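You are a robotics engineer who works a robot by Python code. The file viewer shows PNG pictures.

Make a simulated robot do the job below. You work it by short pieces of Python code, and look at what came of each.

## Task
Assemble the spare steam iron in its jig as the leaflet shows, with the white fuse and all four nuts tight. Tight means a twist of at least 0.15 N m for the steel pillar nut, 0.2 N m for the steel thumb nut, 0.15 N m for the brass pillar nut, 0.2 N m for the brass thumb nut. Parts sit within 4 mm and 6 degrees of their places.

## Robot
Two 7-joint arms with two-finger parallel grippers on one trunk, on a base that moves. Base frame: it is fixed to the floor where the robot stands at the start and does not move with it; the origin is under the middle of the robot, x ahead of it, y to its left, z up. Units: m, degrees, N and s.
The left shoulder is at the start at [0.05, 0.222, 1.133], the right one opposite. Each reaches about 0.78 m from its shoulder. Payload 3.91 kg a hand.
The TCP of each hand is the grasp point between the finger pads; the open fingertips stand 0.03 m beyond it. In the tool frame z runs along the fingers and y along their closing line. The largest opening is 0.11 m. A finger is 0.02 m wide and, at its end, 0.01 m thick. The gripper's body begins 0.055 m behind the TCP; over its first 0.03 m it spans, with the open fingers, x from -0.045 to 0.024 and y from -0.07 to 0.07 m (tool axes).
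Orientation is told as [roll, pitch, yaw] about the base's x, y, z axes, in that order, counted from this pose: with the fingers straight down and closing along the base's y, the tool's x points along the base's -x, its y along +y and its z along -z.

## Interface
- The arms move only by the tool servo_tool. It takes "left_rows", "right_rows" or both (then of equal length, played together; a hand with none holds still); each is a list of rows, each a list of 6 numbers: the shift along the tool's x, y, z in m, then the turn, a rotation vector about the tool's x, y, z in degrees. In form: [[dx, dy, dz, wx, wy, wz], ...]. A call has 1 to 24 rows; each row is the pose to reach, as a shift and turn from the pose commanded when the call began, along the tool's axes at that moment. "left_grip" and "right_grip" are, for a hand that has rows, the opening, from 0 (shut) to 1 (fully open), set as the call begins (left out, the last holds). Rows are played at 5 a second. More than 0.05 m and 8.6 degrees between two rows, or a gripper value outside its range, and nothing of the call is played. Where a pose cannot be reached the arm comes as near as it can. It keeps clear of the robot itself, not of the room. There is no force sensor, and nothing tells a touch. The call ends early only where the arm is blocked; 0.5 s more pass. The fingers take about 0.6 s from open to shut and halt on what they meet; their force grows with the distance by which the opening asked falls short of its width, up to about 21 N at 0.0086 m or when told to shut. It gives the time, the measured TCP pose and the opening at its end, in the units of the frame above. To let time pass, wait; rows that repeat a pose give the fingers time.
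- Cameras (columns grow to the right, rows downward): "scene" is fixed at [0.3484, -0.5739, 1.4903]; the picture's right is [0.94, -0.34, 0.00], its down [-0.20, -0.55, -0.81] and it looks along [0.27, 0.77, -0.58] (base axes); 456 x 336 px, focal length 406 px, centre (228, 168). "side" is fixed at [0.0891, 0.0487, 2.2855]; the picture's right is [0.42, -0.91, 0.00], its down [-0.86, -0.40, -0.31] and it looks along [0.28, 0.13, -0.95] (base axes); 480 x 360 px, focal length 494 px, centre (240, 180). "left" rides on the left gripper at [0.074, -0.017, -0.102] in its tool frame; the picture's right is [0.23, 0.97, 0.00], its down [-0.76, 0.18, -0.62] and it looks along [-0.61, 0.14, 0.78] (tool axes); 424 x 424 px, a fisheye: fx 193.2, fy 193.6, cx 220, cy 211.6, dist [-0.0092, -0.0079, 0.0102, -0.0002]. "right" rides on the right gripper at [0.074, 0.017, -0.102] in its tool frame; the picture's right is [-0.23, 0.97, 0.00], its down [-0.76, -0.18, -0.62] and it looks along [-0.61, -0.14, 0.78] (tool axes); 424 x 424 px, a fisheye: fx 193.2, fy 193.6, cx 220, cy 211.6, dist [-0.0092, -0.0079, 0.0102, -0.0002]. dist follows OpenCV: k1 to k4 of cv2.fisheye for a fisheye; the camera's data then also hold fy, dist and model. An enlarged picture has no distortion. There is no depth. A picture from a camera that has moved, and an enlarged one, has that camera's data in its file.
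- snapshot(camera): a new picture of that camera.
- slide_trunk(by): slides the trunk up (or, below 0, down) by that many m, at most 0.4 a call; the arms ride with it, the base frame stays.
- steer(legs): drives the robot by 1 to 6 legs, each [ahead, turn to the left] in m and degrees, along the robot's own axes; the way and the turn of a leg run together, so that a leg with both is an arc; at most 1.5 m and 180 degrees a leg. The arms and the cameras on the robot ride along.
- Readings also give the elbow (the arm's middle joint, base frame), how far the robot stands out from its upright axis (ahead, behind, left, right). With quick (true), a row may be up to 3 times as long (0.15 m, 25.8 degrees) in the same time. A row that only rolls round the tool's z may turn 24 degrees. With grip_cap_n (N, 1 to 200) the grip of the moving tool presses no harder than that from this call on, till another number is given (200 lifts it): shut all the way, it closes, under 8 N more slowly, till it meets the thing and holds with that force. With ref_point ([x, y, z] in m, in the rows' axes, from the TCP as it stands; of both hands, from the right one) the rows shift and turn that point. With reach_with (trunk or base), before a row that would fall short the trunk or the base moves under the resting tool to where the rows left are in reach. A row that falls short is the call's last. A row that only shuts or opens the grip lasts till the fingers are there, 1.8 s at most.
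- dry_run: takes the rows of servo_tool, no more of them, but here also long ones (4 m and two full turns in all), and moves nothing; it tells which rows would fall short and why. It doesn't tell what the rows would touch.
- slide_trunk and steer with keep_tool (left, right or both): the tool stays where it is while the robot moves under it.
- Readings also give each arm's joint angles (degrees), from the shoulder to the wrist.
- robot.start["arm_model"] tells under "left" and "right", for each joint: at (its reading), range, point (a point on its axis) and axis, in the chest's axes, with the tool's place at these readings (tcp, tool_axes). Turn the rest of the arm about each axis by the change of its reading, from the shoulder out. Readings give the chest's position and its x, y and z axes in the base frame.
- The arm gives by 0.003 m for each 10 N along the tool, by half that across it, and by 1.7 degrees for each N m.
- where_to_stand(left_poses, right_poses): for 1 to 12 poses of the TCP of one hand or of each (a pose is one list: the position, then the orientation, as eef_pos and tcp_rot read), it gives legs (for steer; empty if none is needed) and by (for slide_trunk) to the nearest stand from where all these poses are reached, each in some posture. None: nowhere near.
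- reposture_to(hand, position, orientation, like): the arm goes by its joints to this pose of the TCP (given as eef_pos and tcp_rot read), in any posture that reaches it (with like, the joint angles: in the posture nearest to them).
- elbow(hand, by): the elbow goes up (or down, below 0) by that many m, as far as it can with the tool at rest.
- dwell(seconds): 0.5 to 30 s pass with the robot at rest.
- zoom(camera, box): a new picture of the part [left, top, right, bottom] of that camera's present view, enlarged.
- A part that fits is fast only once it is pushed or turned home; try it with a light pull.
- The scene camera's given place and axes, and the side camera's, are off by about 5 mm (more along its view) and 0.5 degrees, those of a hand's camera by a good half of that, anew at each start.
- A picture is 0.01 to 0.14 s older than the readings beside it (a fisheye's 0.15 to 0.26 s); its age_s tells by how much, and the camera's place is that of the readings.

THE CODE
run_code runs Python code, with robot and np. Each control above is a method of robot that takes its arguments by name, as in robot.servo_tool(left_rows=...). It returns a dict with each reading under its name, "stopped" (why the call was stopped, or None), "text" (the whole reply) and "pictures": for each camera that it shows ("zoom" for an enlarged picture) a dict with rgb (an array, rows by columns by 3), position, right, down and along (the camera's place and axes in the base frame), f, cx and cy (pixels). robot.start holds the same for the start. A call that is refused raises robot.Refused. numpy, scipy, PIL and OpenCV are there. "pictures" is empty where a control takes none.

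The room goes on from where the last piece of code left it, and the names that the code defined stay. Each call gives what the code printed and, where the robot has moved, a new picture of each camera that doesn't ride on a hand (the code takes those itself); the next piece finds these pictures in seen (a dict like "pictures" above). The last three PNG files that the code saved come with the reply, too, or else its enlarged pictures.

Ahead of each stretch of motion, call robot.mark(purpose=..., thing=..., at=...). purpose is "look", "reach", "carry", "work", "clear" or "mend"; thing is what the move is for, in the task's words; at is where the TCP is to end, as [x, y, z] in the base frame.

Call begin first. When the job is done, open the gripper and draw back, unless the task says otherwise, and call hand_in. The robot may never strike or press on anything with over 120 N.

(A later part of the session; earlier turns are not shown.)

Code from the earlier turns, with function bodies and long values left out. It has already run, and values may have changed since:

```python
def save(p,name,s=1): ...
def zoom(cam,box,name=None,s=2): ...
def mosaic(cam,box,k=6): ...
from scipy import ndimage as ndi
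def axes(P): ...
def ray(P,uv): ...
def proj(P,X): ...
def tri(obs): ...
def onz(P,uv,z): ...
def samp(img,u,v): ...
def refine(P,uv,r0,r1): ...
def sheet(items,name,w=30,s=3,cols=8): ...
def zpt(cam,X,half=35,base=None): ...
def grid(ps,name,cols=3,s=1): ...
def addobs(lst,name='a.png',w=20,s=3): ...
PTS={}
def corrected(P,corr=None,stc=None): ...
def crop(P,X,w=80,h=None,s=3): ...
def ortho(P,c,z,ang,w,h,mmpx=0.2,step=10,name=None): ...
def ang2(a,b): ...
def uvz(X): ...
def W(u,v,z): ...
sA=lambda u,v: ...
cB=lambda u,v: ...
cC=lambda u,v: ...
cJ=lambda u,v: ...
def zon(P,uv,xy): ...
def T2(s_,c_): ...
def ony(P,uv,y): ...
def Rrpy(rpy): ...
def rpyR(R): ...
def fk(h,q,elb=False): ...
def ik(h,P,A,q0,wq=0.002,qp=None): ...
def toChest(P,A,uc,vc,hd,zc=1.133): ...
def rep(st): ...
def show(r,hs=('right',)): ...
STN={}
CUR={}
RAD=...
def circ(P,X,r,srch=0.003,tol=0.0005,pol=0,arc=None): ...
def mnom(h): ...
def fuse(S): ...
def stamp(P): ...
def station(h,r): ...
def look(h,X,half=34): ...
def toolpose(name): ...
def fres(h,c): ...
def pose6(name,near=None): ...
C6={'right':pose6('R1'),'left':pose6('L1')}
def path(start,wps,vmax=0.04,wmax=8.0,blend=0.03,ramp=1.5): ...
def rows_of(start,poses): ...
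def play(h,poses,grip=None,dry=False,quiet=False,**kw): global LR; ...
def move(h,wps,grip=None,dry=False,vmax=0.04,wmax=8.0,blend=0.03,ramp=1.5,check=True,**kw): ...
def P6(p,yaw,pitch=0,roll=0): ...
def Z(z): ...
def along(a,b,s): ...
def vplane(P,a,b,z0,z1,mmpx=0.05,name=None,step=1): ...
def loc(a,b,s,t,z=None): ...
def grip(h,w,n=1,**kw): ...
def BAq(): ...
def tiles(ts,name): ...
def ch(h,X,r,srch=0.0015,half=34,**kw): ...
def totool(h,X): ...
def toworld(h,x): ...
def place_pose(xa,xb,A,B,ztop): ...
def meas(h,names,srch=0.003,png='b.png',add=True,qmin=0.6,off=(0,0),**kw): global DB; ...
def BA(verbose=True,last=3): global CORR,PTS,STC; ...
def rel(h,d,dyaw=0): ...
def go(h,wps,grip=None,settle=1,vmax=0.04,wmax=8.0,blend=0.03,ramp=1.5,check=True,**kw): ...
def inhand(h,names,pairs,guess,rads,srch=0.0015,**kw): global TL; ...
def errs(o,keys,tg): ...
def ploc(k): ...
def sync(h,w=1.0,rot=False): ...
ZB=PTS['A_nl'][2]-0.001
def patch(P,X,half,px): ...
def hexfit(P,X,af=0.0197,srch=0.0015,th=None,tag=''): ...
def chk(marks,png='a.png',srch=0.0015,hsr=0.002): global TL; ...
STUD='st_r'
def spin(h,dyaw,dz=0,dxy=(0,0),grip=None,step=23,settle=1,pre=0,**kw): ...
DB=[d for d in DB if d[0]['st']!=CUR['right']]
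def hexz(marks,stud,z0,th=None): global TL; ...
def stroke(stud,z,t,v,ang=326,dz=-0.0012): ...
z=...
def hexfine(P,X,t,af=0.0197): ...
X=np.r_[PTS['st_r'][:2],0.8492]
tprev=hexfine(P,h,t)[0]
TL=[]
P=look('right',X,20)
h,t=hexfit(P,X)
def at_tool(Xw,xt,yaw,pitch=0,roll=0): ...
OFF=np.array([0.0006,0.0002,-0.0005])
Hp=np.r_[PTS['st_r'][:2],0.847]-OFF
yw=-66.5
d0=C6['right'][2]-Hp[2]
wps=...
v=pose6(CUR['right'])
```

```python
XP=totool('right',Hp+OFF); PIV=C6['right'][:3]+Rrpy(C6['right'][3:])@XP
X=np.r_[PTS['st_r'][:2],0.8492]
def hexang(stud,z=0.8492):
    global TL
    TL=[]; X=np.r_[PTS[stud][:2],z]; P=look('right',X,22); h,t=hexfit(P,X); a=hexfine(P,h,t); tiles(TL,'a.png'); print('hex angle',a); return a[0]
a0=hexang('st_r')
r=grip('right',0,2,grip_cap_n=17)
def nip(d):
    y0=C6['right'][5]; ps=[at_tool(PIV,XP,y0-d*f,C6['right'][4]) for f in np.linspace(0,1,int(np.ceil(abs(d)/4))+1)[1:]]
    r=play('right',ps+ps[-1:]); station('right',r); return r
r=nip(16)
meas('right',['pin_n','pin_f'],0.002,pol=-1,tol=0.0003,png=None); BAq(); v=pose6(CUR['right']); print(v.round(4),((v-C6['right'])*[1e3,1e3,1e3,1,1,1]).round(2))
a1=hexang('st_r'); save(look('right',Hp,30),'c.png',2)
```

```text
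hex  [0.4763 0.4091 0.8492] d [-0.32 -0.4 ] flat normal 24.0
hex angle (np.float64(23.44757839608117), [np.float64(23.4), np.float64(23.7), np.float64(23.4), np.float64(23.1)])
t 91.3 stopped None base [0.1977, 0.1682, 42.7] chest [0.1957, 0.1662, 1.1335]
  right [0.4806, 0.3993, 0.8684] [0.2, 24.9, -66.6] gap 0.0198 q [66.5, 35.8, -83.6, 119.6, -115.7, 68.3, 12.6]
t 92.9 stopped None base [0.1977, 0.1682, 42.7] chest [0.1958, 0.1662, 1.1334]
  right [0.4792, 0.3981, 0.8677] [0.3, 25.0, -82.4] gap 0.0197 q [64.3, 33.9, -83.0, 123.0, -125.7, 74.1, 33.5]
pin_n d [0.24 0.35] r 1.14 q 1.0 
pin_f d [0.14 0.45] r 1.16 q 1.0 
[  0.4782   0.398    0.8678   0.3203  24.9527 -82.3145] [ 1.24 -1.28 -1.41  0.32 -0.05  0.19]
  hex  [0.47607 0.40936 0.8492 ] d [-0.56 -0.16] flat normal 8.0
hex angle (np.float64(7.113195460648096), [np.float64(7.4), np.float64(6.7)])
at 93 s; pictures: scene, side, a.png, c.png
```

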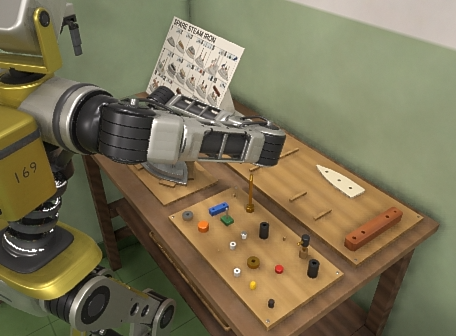

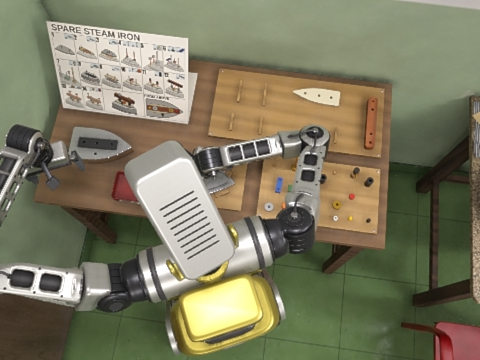

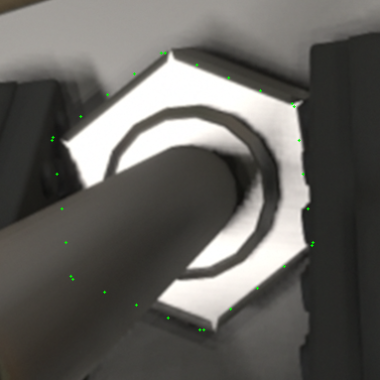

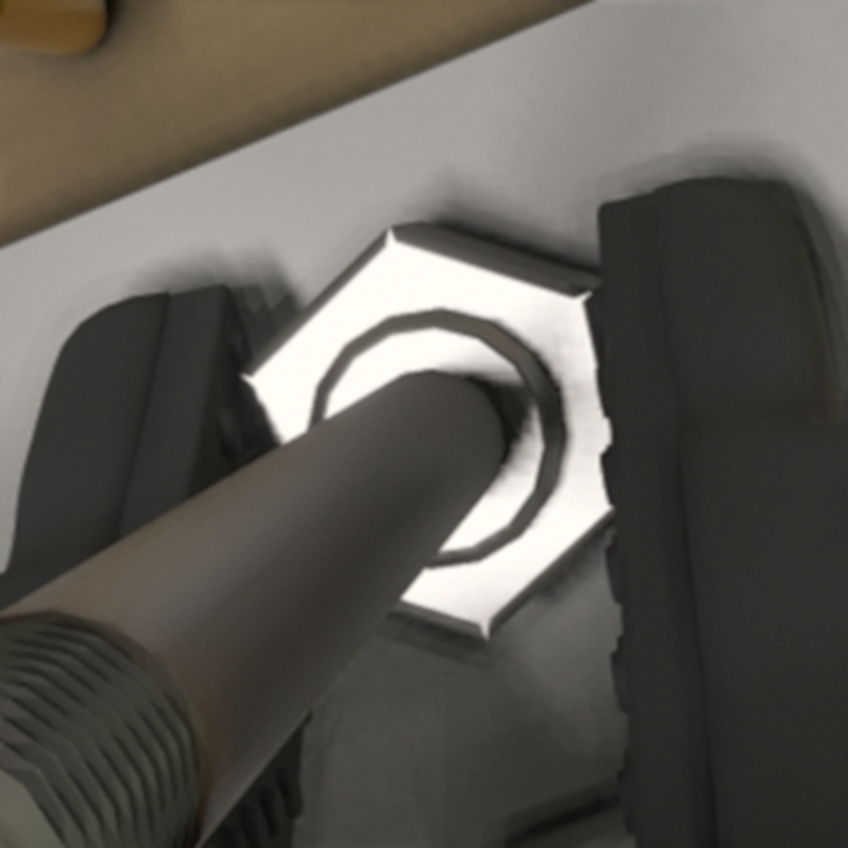

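```python
def after():
    meas('right',['pin_n','pin_f'],0.002,pol=-1,tol=0.0003,png=None); BAq(); v=pose6(CUR['right']); print(v.round(4),((v-C6['right'])*[1e3,1e3,1e3,1,1,1]).round(2))
    a=hexang(STUD); print('hex minus closing axis',round((a-v[5]-90+30)%60-30,2)); return a
print(robot.dry_run(right_rows=rows_of(C6['right'],[at_tool(PIV,XP,C6['right'][5]-d,25) for d in(10,20,30,40)]))['text'])
r=nip(20); a2=after(); save(look('right',Hp,30),'c.png',2)
```

```text
every row is in reach
t 94.3 stopped None base [0.1977, 0.1682, 42.7] chest [0.1957, 0.1647, 1.1343]
  right [0.4736, 0.3982, 0.8684] [0.3, 25.0, -102.4] gap 0.0198 q [62.1, 29.1, -83.0, 124.6, -135.1, 84.3, 57.2]
pin_n d [0.59 0.47] r 1.16 q 1.0 
pin_f d [ 0.78 -0.26] r 1.17 q 1.0 
[   0.4736    0.3979    0.8682    0.2359   24.8967 -102.4244] [ 0.57 -1.7  -1.03  0.24 -0.1   0.08]
  hex  [0.47546 0.40912 0.8492 ] d [-1.2 -0.4] flat normal 50.0
hex angle (np.float64(51.12651027029043), [np.float64(51.2), np.float64(51.0)])
hex minus closing axis 3.55
at 94 s; pictures: scene, side, a.png, c.png
```

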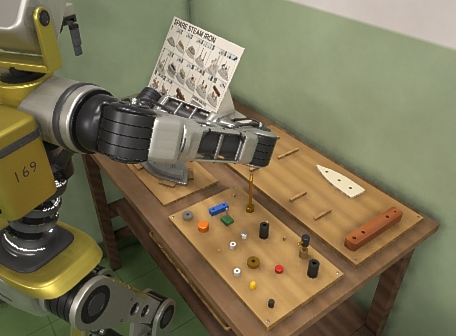

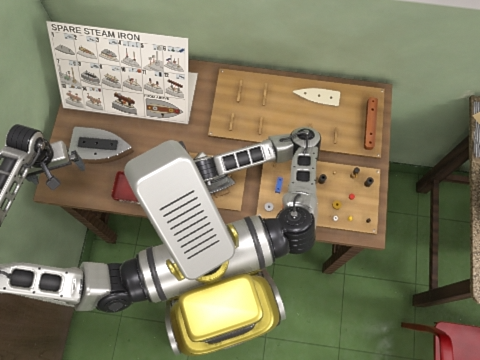

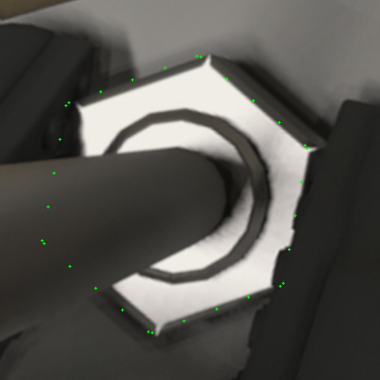

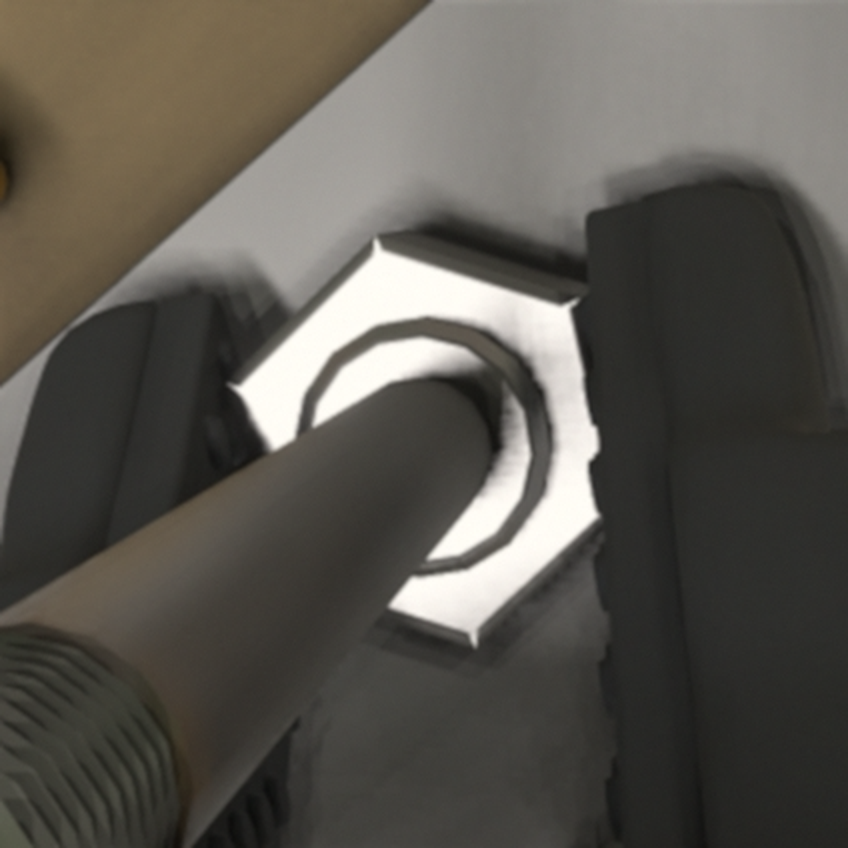

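```python
DB=[d for d in DB if d[0]['st']!=CUR['right']]
def nip(d,step=4,**kw):
    y0=C6['right'][5]; ps=[at_tool(PIV,XP,y0-d*f,C6['right'][4]) for f in np.linspace(0,1,int(np.ceil(abs(d)/step))+1)[1:]]
    r=play('right',ps+ps[-1:]*2,**kw); station('right',r); return r
r=nip(16,grip_cap_n=11); a2=after(); save(look('right',Hp,30),'c.png',2)
```

```text
t 95.5 stopped None base [0.1977, 0.1682, 42.7] chest [0.1956, 0.1648, 1.1344]
  right [0.4719, 0.4003, 0.8689] [0.1, 25.0, -118.8] gap 0.0219 q [60.1, 23.9, -82.2, 123.5, -140.1, 94.3, 73.8]
pin_n d [-0.17  0.17] r 1.17 q 1.0 
pin_f d [-0.17  0.17] r 1.18 q 1.0 
[   0.4717    0.4004    0.8689    0.1557   25.0056 -118.8009] [ 1.65 -0.38 -0.39  0.16  0.01 -0.3 ]
  hex  [0.47614 0.4096  0.8492 ] d [-0.48  0.08] flat normal 48.0
hex angle (np.float64(47.921851409093584), [np.float64(47.8), np.float64(48.5)])
hex minus closing axis 16.72
at 96 s; pictures: scene, side, a.png, c.png
```

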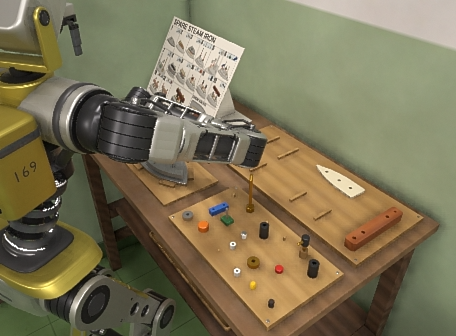

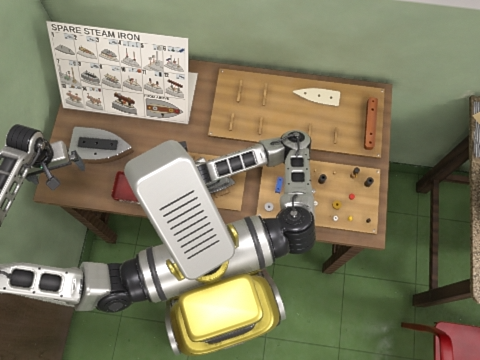

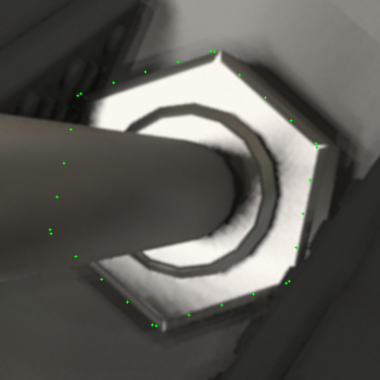

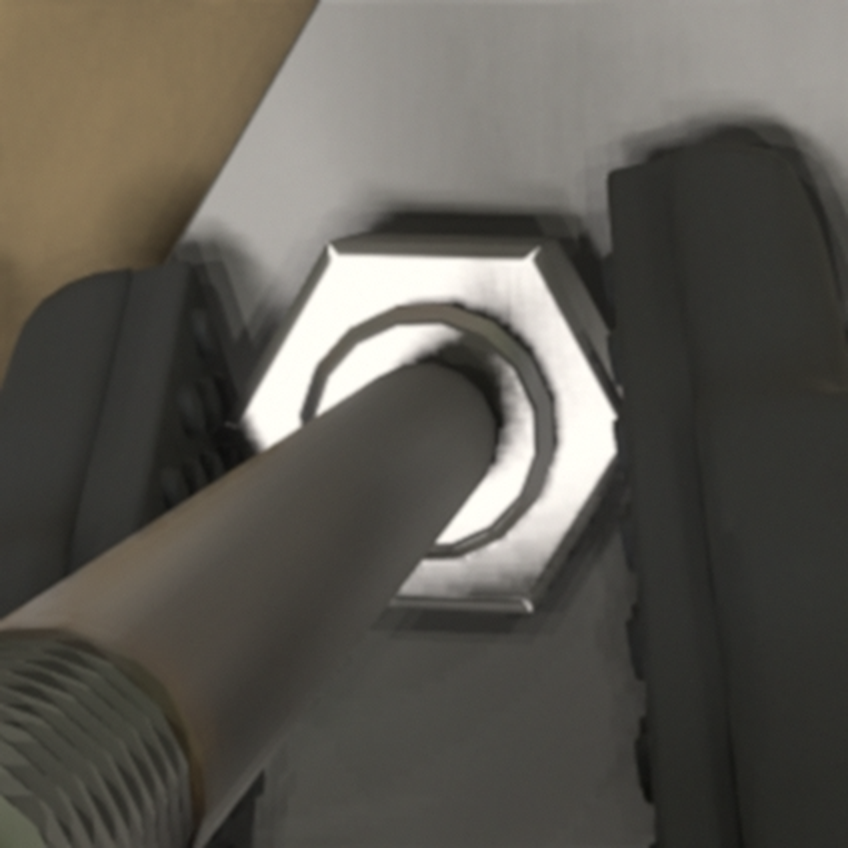

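```python
y0=C6['right'][5]
ps=[at_tool(PIV,XP,y,25) for y in np.linspace(y0,-101.9,4)[1:]]
r=play('right',ps,grip=0.026,grip_cap_n=200)
r=grip('right',0,1)
r=nip(16); a2=after(); save(look('right',Hp,30),'c.png',2)
```

```text
t 97.0 stopped None base [0.1977, 0.1682, 42.7] chest [0.1954, 0.1647, 1.1343]
  right [0.4749, 0.3992, 0.8691] [0.1, 25.2, -102.4] gap 0.0261 q [61.8, 29.1, -82.7, 124.6, -135.5, 84.3, 57.0]
t 97.6 stopped None base [0.1977, 0.1682, 42.7] chest [0.1954, 0.1647, 1.1344]
  right [0.4754, 0.399, 0.8689] [0.2, 24.8, -102.0] gap 0.0197 q [61.9, 29.2, -82.7, 124.3, -134.9, 84.2, 56.4]
t 98.9 stopped None base [0.1977, 0.1682, 42.7] chest [0.1957, 0.165, 1.132]
  right [0.4716, 0.401, 0.8689] [0.3, 24.9, -117.8] gap 0.0193 q [60.9, 24.1, -82.8, 123.6, -139.4, 93.6, 73.4]
pin_n d [0.02 0.54] r 1.17 q 1.0 
pin_f d [0.13 0.6 ] r 1.18 q 1.0 
[   0.4716    0.3999    0.8685    0.3809   24.8765 -117.81  ] [ 1.42 -0.88 -0.78  0.38 -0.12  0.09]
  hex  [0.47607 0.4097  0.8492 ] d [-0.56  0.16] flat normal 34.0
hex angle (np.float64(34.79644549055533), [np.float64(34.9), np.float64(34.4), np.float64(35.2)])
hex minus closing axis 2.61
at 99 s; pictures: scene, side, a.png, c.png
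```

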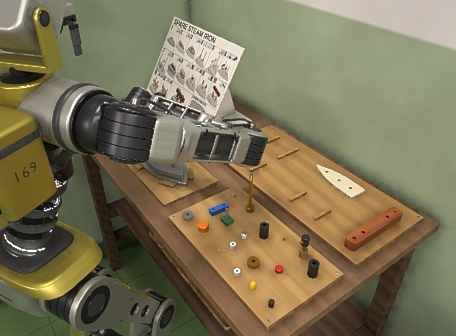

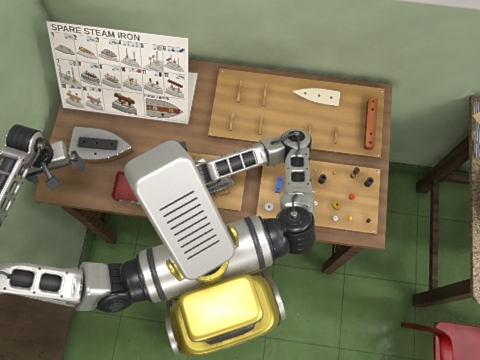

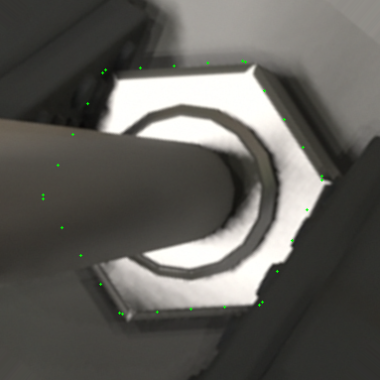

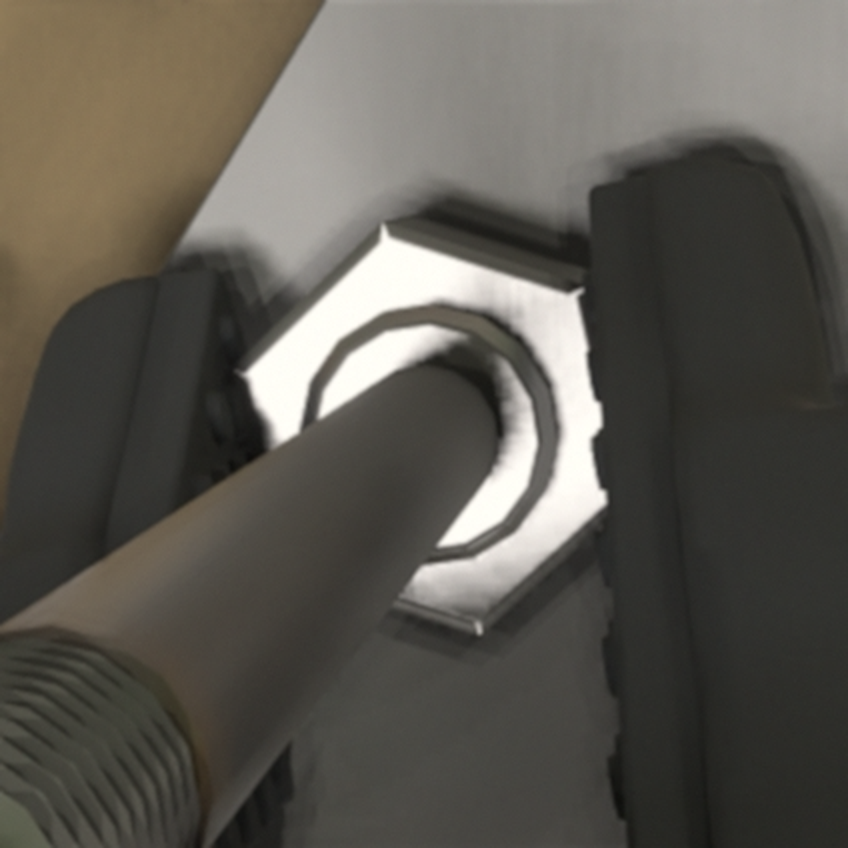

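```python
DB=[d for d in DB if not(d[0]['st'] in STN and d[0]['cam']=='right' and abs(rpyR(STN[d[0]['st']]['R'])[1])>20)]
def toolrel(h,d): v=C6[h].copy(); v[:3]+=Rrpy(v[3:])@np.array(d); return v
robot.mark(purpose='clear',thing='steel pillar nut',at=list(map(float,toolrel('right',(0,0,-0.05))[:3])))
grip('right',0.03,1,quiet=True)
b=toolrel('right',(0,0,-0.05)); via=P6(W(-0.12,0.60,0.965),-80,12); tgt=P6(np.r_[PTS['pil_b'][:2],0.962],0)
robot.mark(purpose='reach',thing='brass pillar nut',at=list(map(float,np.r_[PTS['pil_b'][:2],ZB+0.068])))
r=go('right',[b,via,tgt],blend=0.025,settle=2)
RAD.update(blue1=.0029,blue2=.0029,tn_s=.0042,bead1=.0029,bead2=.0029)
meas('right',['blue1','blue2','tn_s','bead1','sp1','pil_b'],0.002); BA(last=1); sync('right')
save(STN[CUR['right']]['B'],'c.png',2)
```

```text
t 103.6 stopped None base [0.1977, 0.1682, 42.7] chest [0.1955, 0.165, 1.132]
  right [0.644, 0.1128, 0.9613] [-0.1, 0.0, -0.4] gap 0.0295 q [63.9, 90.7, -59.8, 132.3, -87.0, 93.1, -95.1]
blue1 d [-0.26 -0.73] r 2.87 q 1.0 
blue2 d [-0.25 -0.68] r 2.85 q 1.0 
tn_s d [-0.2  -0.51] r 3.97 q 1.0 
bead1 d [-0.38 -0.59] r 2.9 q 1.0 
sp1 d [-0.28 -0.87] r 4.57 q 0.86 
pil_b d [-0.21 -1.08] r 2.98 q 0.93 
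cost 47.0 n 265
right mount [  72.88   20.05 -103.58] [-0.05  0.2  -0.24] sd [0.2 0.3 0.4]
R33 [ 0.19  0.72 -0.07] [-0.01 -0.    0.03]
sync [-0.48 -1.25 -0.3 ] [-0.13  0.01 -0.32]
at 104 s; pictures: scene, side, b.png, c.png
```

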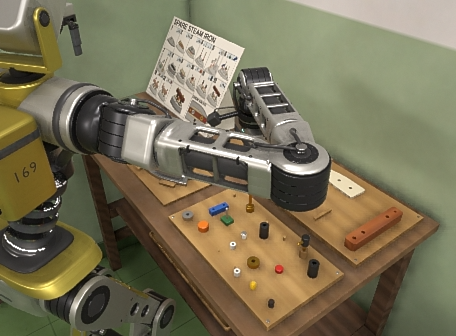

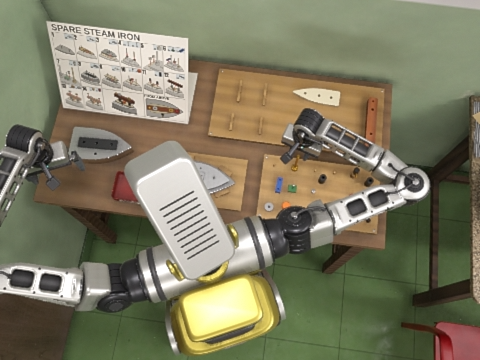

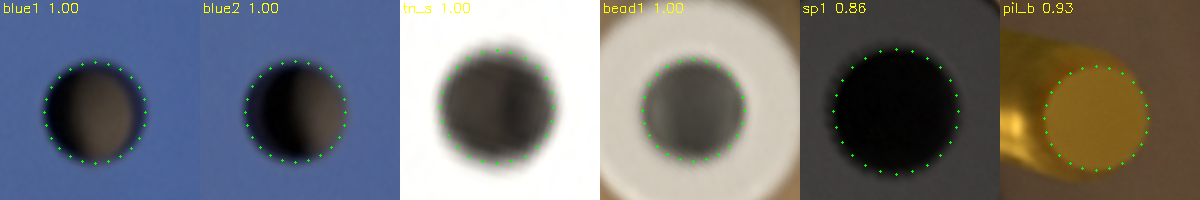

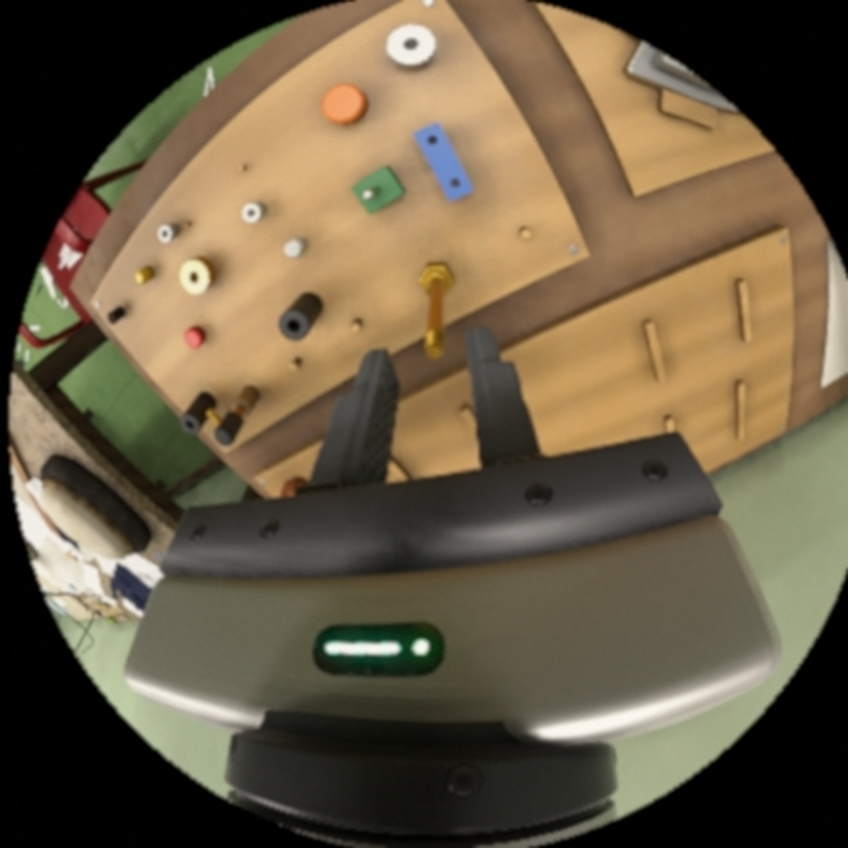

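```python
meas('right',['bead2','tn_b'],0.002,png=None); BAq()
ZB=PTS['A_nl'][2]-0.001; print(ZB)
g=np.r_[PTS['pil_b'][:2],ZB+0.068]
r=go('right',[P6(g,0)],grip=0.022,vmax=0.025,ramp=2,settle=0)
r=grip('right',0,2); station('right',r)
meas('right',['blue1','blue2','bead1','sp1'],0.002,png=None); BA(last=1); print(pose6(CUR['right']).round(4),C6['right'].round(4))
TL=[]; ZH=ZB+0.014; X=np.r_[PTS['pil_b'][:2],ZH]; h2,t2=hexfit(look('right',X,20),X,tag='gripped'); HX=totool('right',h2); print(HX*1000, totool('right',PTS['pil_b'])*1000)
tiles(TL,'a.png')
```

```text
bead2 d [-0.06  0.15] r 2.82 q 1.0 
tn_b d [-0.07  0.16] r 4.09 q 1.0 
0.8129878987566421
t 105.1 stopped None base [0.1977, 0.1682, 42.7] chest [0.1956, 0.1651, 1.132]
  right [0.6455, 0.115, 0.8816] [-0.3, 0.1, -0.4] gap 0.0215 q [53.9, 88.9, -67.9, 130.7, -99.7, 80.1, -94.3]
t 105.9 stopped None base [0.1977, 0.1682, 42.7] chest [0.1956, 0.165, 1.132]
  right [0.6464, 0.1142, 0.8802] [-0.2, 0.1, -0.4] gap 0.0073 q [53.9, 88.9, -67.9, 130.6, -99.7, 80.1, -94.4]
blue1 d [-0.05  0.13] r 2.89 q 1.0 
blue2 d [0.06 0.14] r 2.89 q 1.0 
bead1 d [0.11 0.59] r 2.89 q 1.0 
sp1 d [-0.21  0.72] r 4.5 q 0.88 
cost 47.8 n 271
right mount [  72.89   20.06 -103.58] [-0.06  0.2  -0.24] sd [0.2 0.3 0.4]
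R34 [-0.01 -0.12  0.43] [-0.01 -0.   -0.01]
[ 0.646   0.1143  0.8809 -0.2483  0.0382 -0.3432] [0.6455 0.1142 0.881  0.     0.     0.    ]
  hex gripped [0.64596 0.11408 0.82699] d [ 0.48 -0.16] flat normal 46.0
[ 2.13697752e-03 -2.82925496e-02  5.39553408e+01] [  0.54771328  -0.29157251 -43.03691855]
at 106 s; pictures: scene, side, a.png
```

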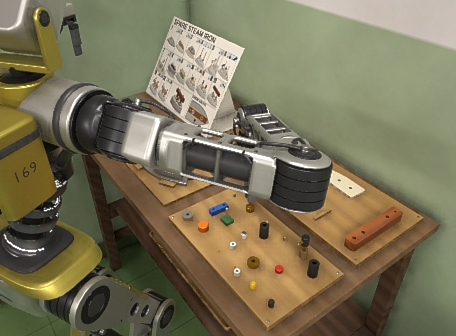

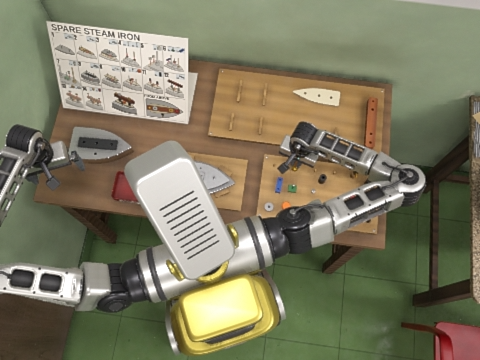

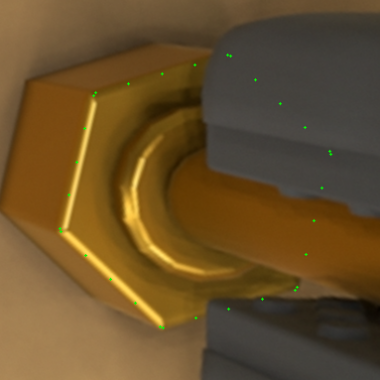

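```python
HB=HX[2]+0.014; STUD='st_f'
up=rel('right',Z(0.055)); H=P6(np.r_[PTS['st_f'][:2],PTS['st_f'][2]+0.005+HB]-np.array([0.001,0.0012,0]),113); mid=H.copy(); mid[2]=up[2]
robot.mark(purpose='carry',thing='brass pillar nut',at=list(map(float,H[:3]-Z(0.012))))
r=go('right',[up,mid,H],vmax=0.03,blend=0.02,ramp=2,settle=2)
meas('right',['q_far','q_near','B_nl','A_fl','A_nl','tn_s','blue1'],0.002); BA(last=1); print(pose6(CUR['right']).round(4),C6['right'].round(4))
TL=[]; X=toworld('right',HX); h2,t2=hexfit(look('right',X,20),X); print('in hand',totool('right',h2)*1000,'err',(h2-PTS[STUD])*1000); tiles(TL,'a.png')
save(STN[CUR['right']]['B'],'c.png',2)
```

```text
t 110.1 stopped None base [0.1977, 0.1682, 42.7] chest [0.1956, 0.1651, 1.1316]
  right [0.5022, 0.327, 0.9204] [-0.2, 0.0, 112.5] gap 0.0073 q [77.6, 34.7, -81.9, 123.3, -98.2, 96.5, -162.3]
q_far d [ 0.32 -1.77] r 2.85 q 0.38 NO
q_near d [-0.5   0.72] r 2.86 q 1.0 
B_nl d [0.28 1.25] r 3.31 q 0.89 
A_fl d [-0.27  1.13] r 3.25 q 1.0 
A_nl d [0.26 1.12] r 3.17 q 1.0 
tn_s d [0.06 1.83] r 4.15 q 0.53 NO
blue1 d [-0.77 -2.13] r 2.84 q 0.43 NO
cost 50.5 n 275
right mount [  72.89   20.04 -103.63] [-0.04  0.2  -0.23] sd [0.2 0.3 0.4]
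R35 [ 0.32 -0.53 -0.04] [-0.03 -0.   -0.02]
[ 5.023000e-01  3.265000e-01  9.204000e-01 -2.801000e-01 -8.700000e-02
  1.126145e+02] [  0.5013   0.3253   0.9207   0.       0.     113.    ]
  hex  [0.50255 0.32624 0.86643] d [ 0.   -0.48] flat normal 40.0
in hand [ 0.4452308   0.15627555 53.95376607] err [ 0.2772955  -0.27038878 18.65772871]
at 110 s; pictures: scene, side, b.png, a.png, c.png
```

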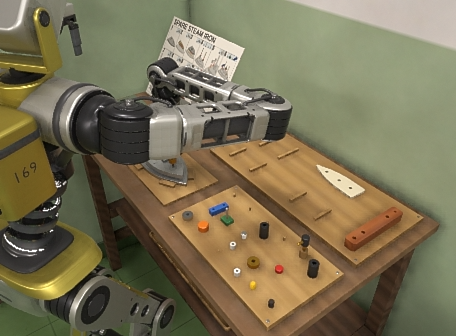

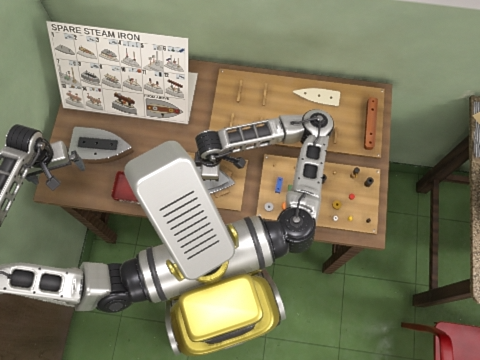

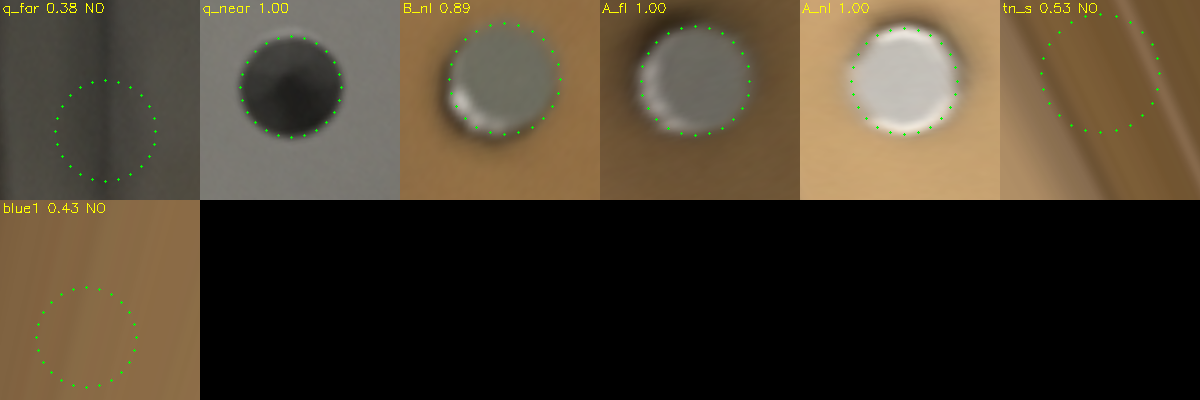

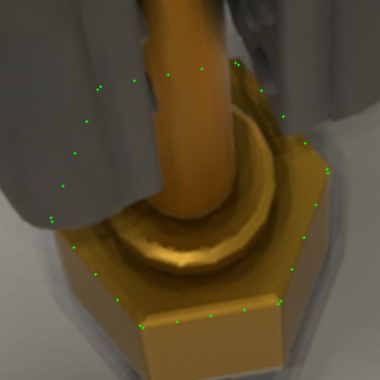

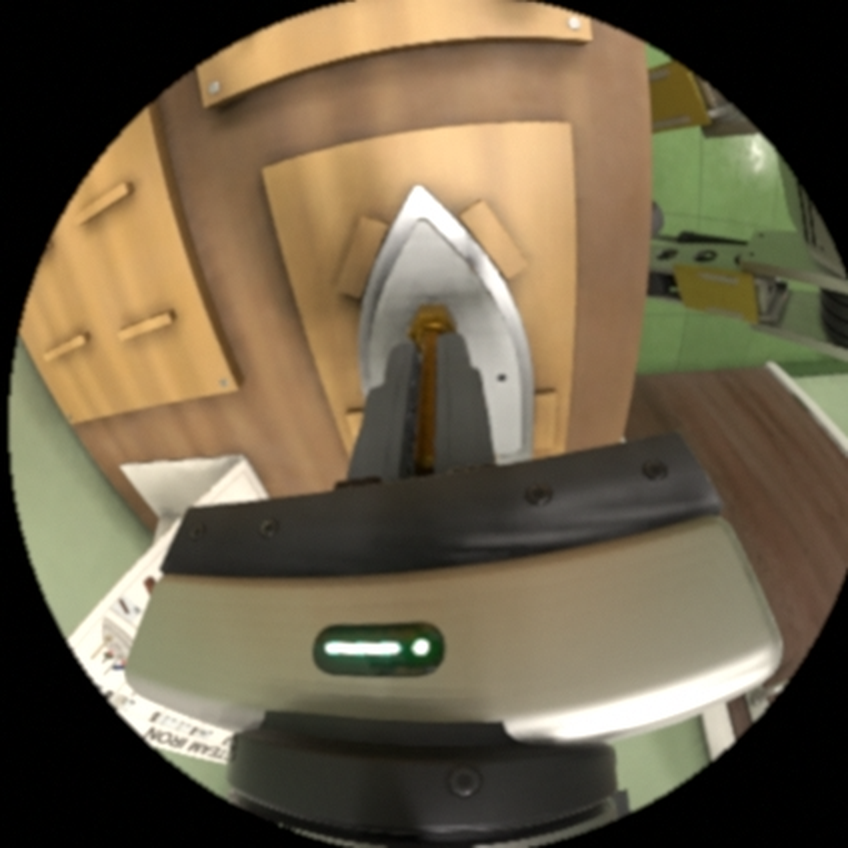

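```python
c=np.array([-0.0002,0.0001,0])
r=go('right',[rel('right',c+Z(-0.013))],vmax=0.003,ramp=1.5,settle=2)
MK=['q_near','B_nl','A_fl','A_nl']
h2,t2=chk(MK)
```

```text
t 111.8 stopped None base [0.1977, 0.1682, 42.7] chest [0.1956, 0.165, 1.1316]
  right [0.5029, 0.3269, 0.9076] [-0.2, 0.1, 112.6] gap 0.0073 q [76.3, 34.8, -83.0, 123.0, -100.0, 95.4, -162.7]
q_near d [-0.37 -0.28] r 2.83 q 1.0 
B_nl d [-0.3   0.64] r 3.32 q 0.9 
A_fl d [-0.    0.86] r 3.28 q 1.0 
A_nl d [0.57 0.49] r 3.18 q 1.0 
pose [ 5.022000e-01  3.268000e-01  9.077000e-01 -1.387000e-01  6.120000e-02
  1.125915e+02] true-cmd [ 1.06  1.41  0.07 -0.14  0.06 -0.41]
  hex  [0.50234 0.32634 0.85378] d [ 0.   -0.48] flat normal 40.0
in hand [ 0.45  0.16 53.96] err [ 0.09 -0.14  5.98]
at 112 s; pictures: scene, side, a.png
```

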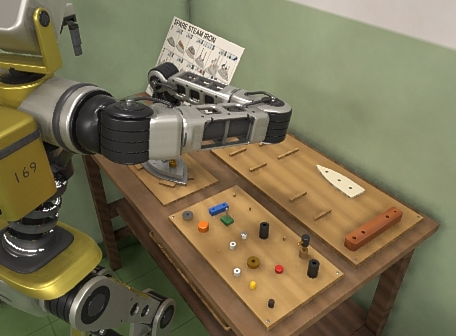

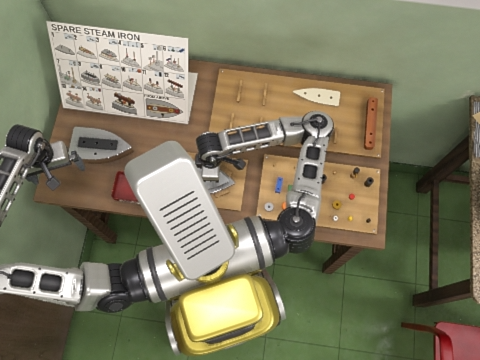

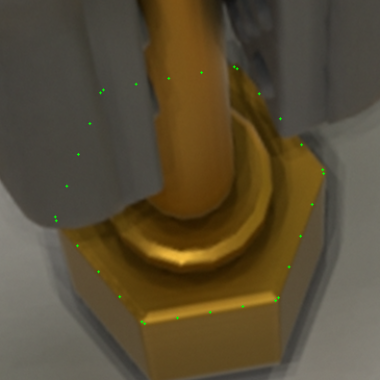

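```python
robot.mark(purpose='work',thing='brass pillar nut',at=list(map(float,C6['right'][:3]-Z(0.004))))
h='right'; ps=path(C6[h],[rel(h,Z(-0.001),-40),rel(h,Z(-0.0018),-326)],wmax=23,ramp=1.2,blend=0)
r=play(h,ps,quick=True); grip(h,0.018,1,quiet=True); spin(h,326,0.0005,settle=2)
z,t,v=hexz(MK,STUD,0.853); print('expected angle',(40-326)%60)
for i in range(3):
    z,t,v,lag=stroke(STUD,z,t,v,dz=-0.0009)
    if abs(lag)>6: break
```

```text
t 115.4 stopped None base [0.1977, 0.1682, 42.7] chest [0.1954, 0.1649, 1.1317]
  right [0.5011, 0.3263, 0.9065] [0.1, -0.1, 146.5] gap 0.0073 q [70.0, 33.9, -76.5, 122.9, -103.0, 100.5, 162.1]
t 119.6 stopped None base [0.1977, 0.1682, 42.7] chest [0.1962, 0.1659, 1.1317]
  right [0.5014, 0.3266, 0.9057] [-0.3, 0.0, 112.9] gap 0.0184 q [84.3, 35.1, -91.6, 123.1, -96.8, 88.5, -162.0]
q_near d [-0.42 -0.72] r 2.75 q 0.72 
B_nl d [0.39 0.13] r 3.33 q 0.81 
A_fl d [ 0.29 -0.36] r 3.3 q 1.0 
A_nl d [ 0.23 -0.4 ] r 3.19 q 1.0 
pose [ 5.019000e-01  3.268000e-01  9.057000e-01 -3.351000e-01 -2.100000e-02
  1.129145e+02] true-cmd [ 0.75  1.4  -0.68 -0.34 -0.02 -0.09]
  hex  [0.50231 0.32621 0.853  ] d [ 0.08 -0.24] flat normal 14.0
hex top z 0.85248 gap to plate 3.6 tool off stud [-0.37  0.35]
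expected angle 14
t 123.8 stopped None base [0.1977, 0.1682, 42.7] chest [0.1963, 0.166, 1.132]
  right [0.5022, 0.3258, 0.9051] [0.1, 0.1, 146.6] gap 0.0074 q [69.2, 33.8, -76.0, 122.9, -103.5, 101.0, 161.8]
  end yaw 146.6 z 0.9051
q_near d [-0.95 -0.84] r 2.82 q 0.69 
B_nl d [-0.11 -0.61] r 3.37 q 0.82 
A_fl d [-0.21 -1.11] r 3.29 q 1.0 
A_nl d [-0.65 -1.35] r 3.2 q 0.99 
pose [ 5.019000e-01  3.264000e-01  9.051000e-01 -6.100000e-02 -1.253000e-01
  1.129589e+02] true-cmd [ 0.75  0.96 -0.31 -0.06 -0.13 -0.04]
  hex  [0.50236 0.32634 0.85158] d [ 0.16 -0.08] flat normal 46.0
hex top z 0.85138 gap to plate 2.52 tool off stud [-0.34 -0.05]
>> dz -1.11 lag -2.0
t 132.2 stopped None base [0.1977, 0.1682, 42.7] chest [0.1956, 0.1649, 1.1333]
  right [0.5024, 0.3257, 0.9046] [0.0, -0.1, 146.6] gap 0.0076 q [69.3, 34.0, -76.5, 122.8, -103.6, 100.3, 161.8]
  end yaw 146.6 z 0.9046
q_near d [-0.27 -0.84] r 2.84 q 0.69 
B_nl d [ 0.44 -0.74] r 3.35 q 0.89 
A_fl d [ 0.22 -0.95] r 3.29 q 1.0 
A_nl d [ 0.17 -1.1 ] r 3.19 q 1.0 
pose [ 5.021000e-01  3.264000e-01  9.038000e-01 -4.610000e-02 -2.904000e-01
  1.130182e+02] true-cmd [ 1.03  0.99 -0.73 -0.05 -0.29  0.02]
  hex  [0.50244 0.32623 0.85048] d [ 0.24 -0.16] flat normal 20.0
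hex top z 0.85009 gap to plate 1.27 tool off stud [-0.05 -0.  ]
>> dz -1.29 lag 0.0
t 140.6 stopped None base [0.1977, 0.1682, 42.7] chest [0.1957, 0.1658, 1.1344]
  right [0.5027, 0.3263, 0.9029] [0.0, -0.2, 146.6] gap 0.0072 q [68.8, 34.0, -76.4, 122.7, -104.1, 100.3, 161.6]
  end yaw 146.6 z 0.9029
q_near d [-0.05 -0.51] r 2.81 q 0.68 
B_nl d [ 0.36 -0.5 ] r 3.34 q 0.92 
A_fl d [ 0.09 -0.28] r 3.28 q 1.0 
A_nl d [ 0.41 -0.61] r 3.19 q 1.0 
pose [ 5.028000e-01  3.262000e-01  9.042000e-01  4.120000e-02 -2.776000e-01
  1.130029e+02] true-cmd [ 1.65  0.77  0.54  0.04 -0.28  0.  ]
  hex  [0.50291 0.3267  0.84919] d [0.72 0.32] flat normal 56.0
hex top z 0.84964 gap to plate 0.85 tool off stud [ 0.56 -0.2 ]
>> dz -0.44 lag 2.0
at 145 s; pictures: scene, side, a.png
```

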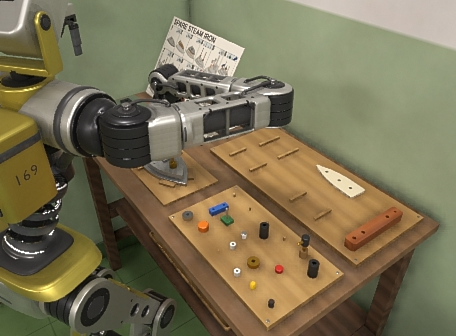

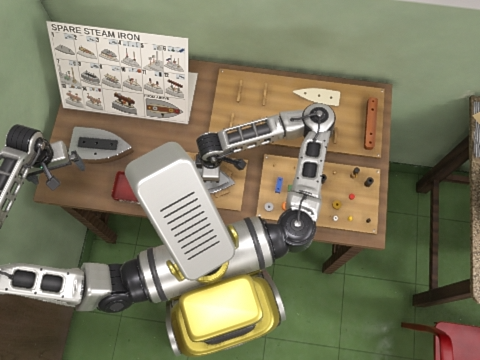

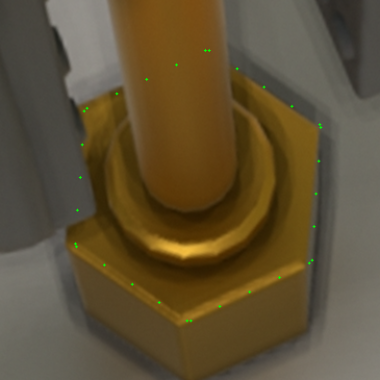

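```python
X=np.r_[PTS[STUD][:2],0.8495]; P=look('right',X,20); h_,t=hexfit(P,X); tprev=hexfine(P,h_,t)[0]; print(hexfine(P,h_,t))
grip('right',0,1,quiet=True)
r=spin('right',-165,-0.0005,step=18,settle=2)
meas('right',['q_t1','q_t2','q_far','q_near'],0.002); BAq(); print(pose6(CUR['right']),C6['right'])
a=hexang(STUD); print('expected if free',(tprev-165)%60); save(STN[CUR['right']]['B'],'c.png',2)
```

```text
hex  [0.50243 0.3263  0.8495 ] d [ 0.24 -0.08] flat normal 54.0
(np.float64(53.30042014680265), [np.float64(53.6), np.float64(53.2), np.float64(53.3)])
t 148.1 stopped None base [0.1977, 0.1682, 42.7] chest [0.196, 0.166, 1.1271]
  right [0.5026, 0.3263, 0.9038] [0.0, -0.2, -52.4] gap 0.0074 q [81.0, 35.0, -87.8, 122.8, -97.8, 91.7, 2.9]
q_t1 d [ 0.31 -0.1 ] r 2.63 q 0.81 
q_t2 d [ 0.4  -0.17] r 2.63 q 1.0 
q_far d [ 0.52 -0.34] r 2.9 q 1.0 
q_near d [ 0.39 -0.34] r 2.93 q 1.0 
[ 5.02260699e-01  3.26490140e-01  9.03598111e-01 -3.99839450e-02
 -2.10735017e-01 -5.23832708e+01] [  0.50110695   0.3254003    0.90315949   0.           0.
 -52.        ]
  hex  [0.50237 0.3257  0.8492 ] d [ 0.16 -0.64] flat normal 20.0
hex angle (np.float64(18.949004505932145), [np.float64(18.9)])
expected if free 8.30042014680265
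at 148 s; pictures: scene, side, b.png, a.png, c.png
```

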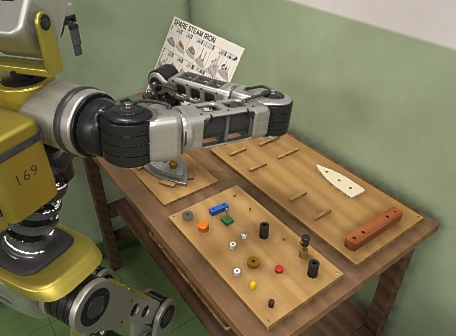

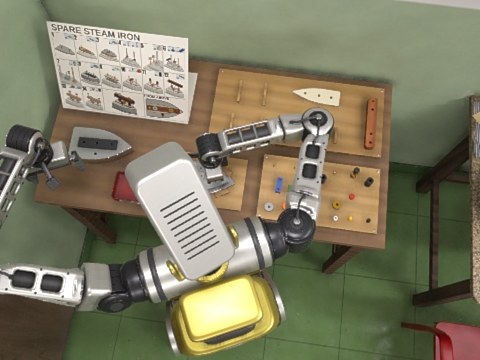

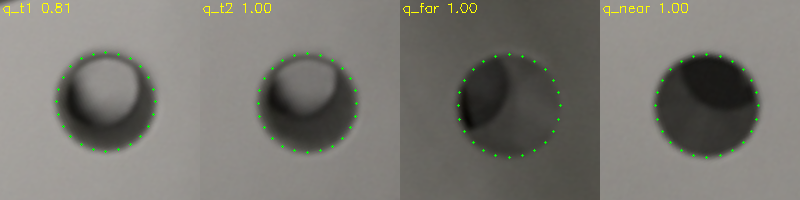

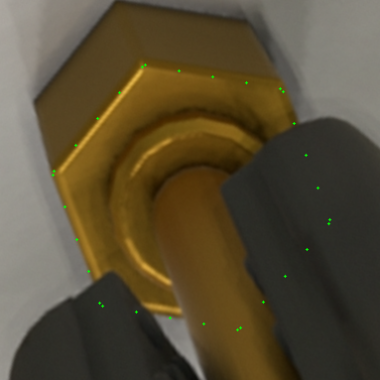

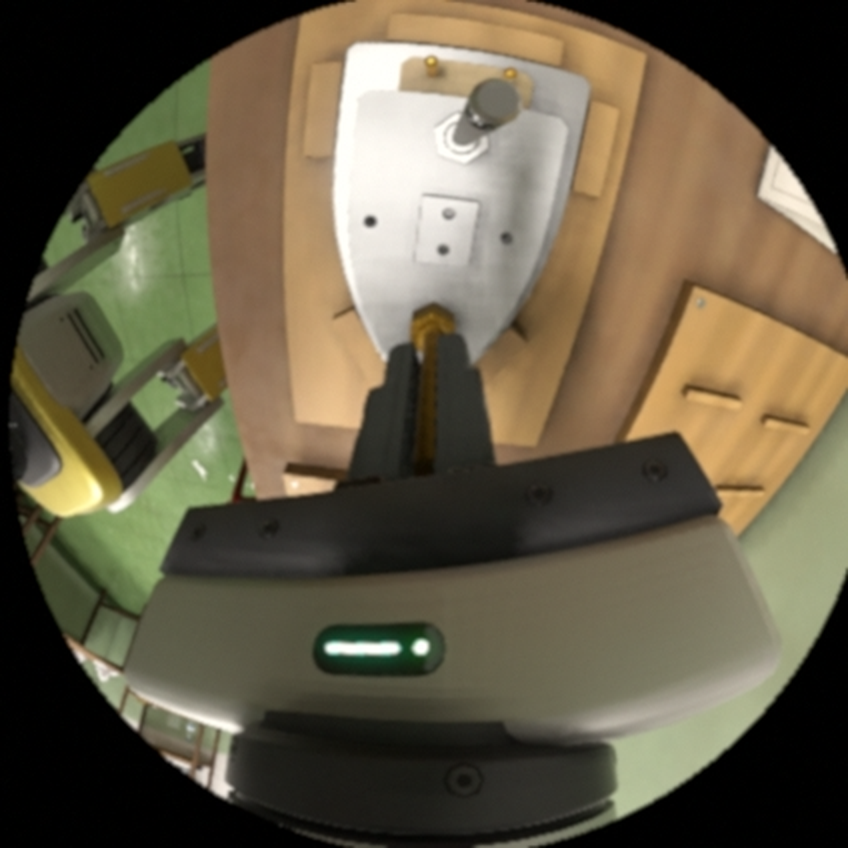

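```python
OFF=np.array([0.0010,0.0004,-0.0003])
Hp=np.r_[PTS[STUD][:2],0.8472]-OFF; yw=-71+60; y0=C6['right'][5]
d0=C6['right'][2]-Hp[2]
wps=[at_tool(Hp,(0,0,d0),y0+(yw-y0)*f,25*f) for f in(0.3,0.6,0.85)]+[at_tool(Hp,(0,0,d0-0.008),yw,25),at_tool(Hp,(0,0,0.024),yw,25)]
print(robot.dry_run(right_rows=rows_of(C6['right'],wps+[at_tool(Hp,(0,0,0.024),yw-d,25) for d in(20,40,60)]))['text'])
grip('right',0.029,1,quiet=True)
r=go('right',wps,vmax=0.012,wmax=7,blend=0.004,settle=2)
meas('right',['q_t1','q_t2','q_far','q_near'],0.002); BAq(); v=pose6(CUR['right']); print(v.round(4),((v-C6['right'])*[1e3,1e3,1e3,1,1,1]).round(2)); print('hex point in tool',totool('right',Hp+OFF)*1000)
a0=hexang(STUD); print('hex minus closing',(a0-v[5]-90+30)%60-30); save(look('right',Hp,30),'c.png',2)
```

```text
every row is in reach
t 151.4 stopped None base [0.1977, 0.1682, 42.7] chest [0.196, 0.1661, 1.1271]
  right [0.5121, 0.3252, 0.8703] [0.0, 24.8, -11.3] gap 0.0298 q [69.5, 45.8, -82.6, 114.0, -84.4, 76.3, -61.3]
q_t1 d [-0.55 -0.18] r 2.62 q 0.99 
q_t2 d [-0.51 -0.18] r 2.63 q 0.83 
q_far d [-0.47 -0.22] r 2.95 q 0.93 
q_near d [-0.45 -0.2 ] r 2.94 q 1.0 
[ 5.13100e-01  3.24400e-01  8.69400e-01 -8.60000e-03  2.47808e+01
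 -1.12806e+01] [ 1.95  0.41  0.14 -0.01 -0.22 -0.28]
hex point in tool [ 0.7465038  -0.24567718 24.78975968]
  hex  [0.50227 0.32578 0.8492 ] d [ 0.08 -0.56] flat normal 20.0
hex angle (np.float64(18.972476798802045), [np.float64(19.0), np.float64(18.9), np.float64(19.0), np.float64(19.0)])
hex minus closing 0.25309843410457233
at 151 s; pictures: scene, side, b.png, a.png, c.png
```

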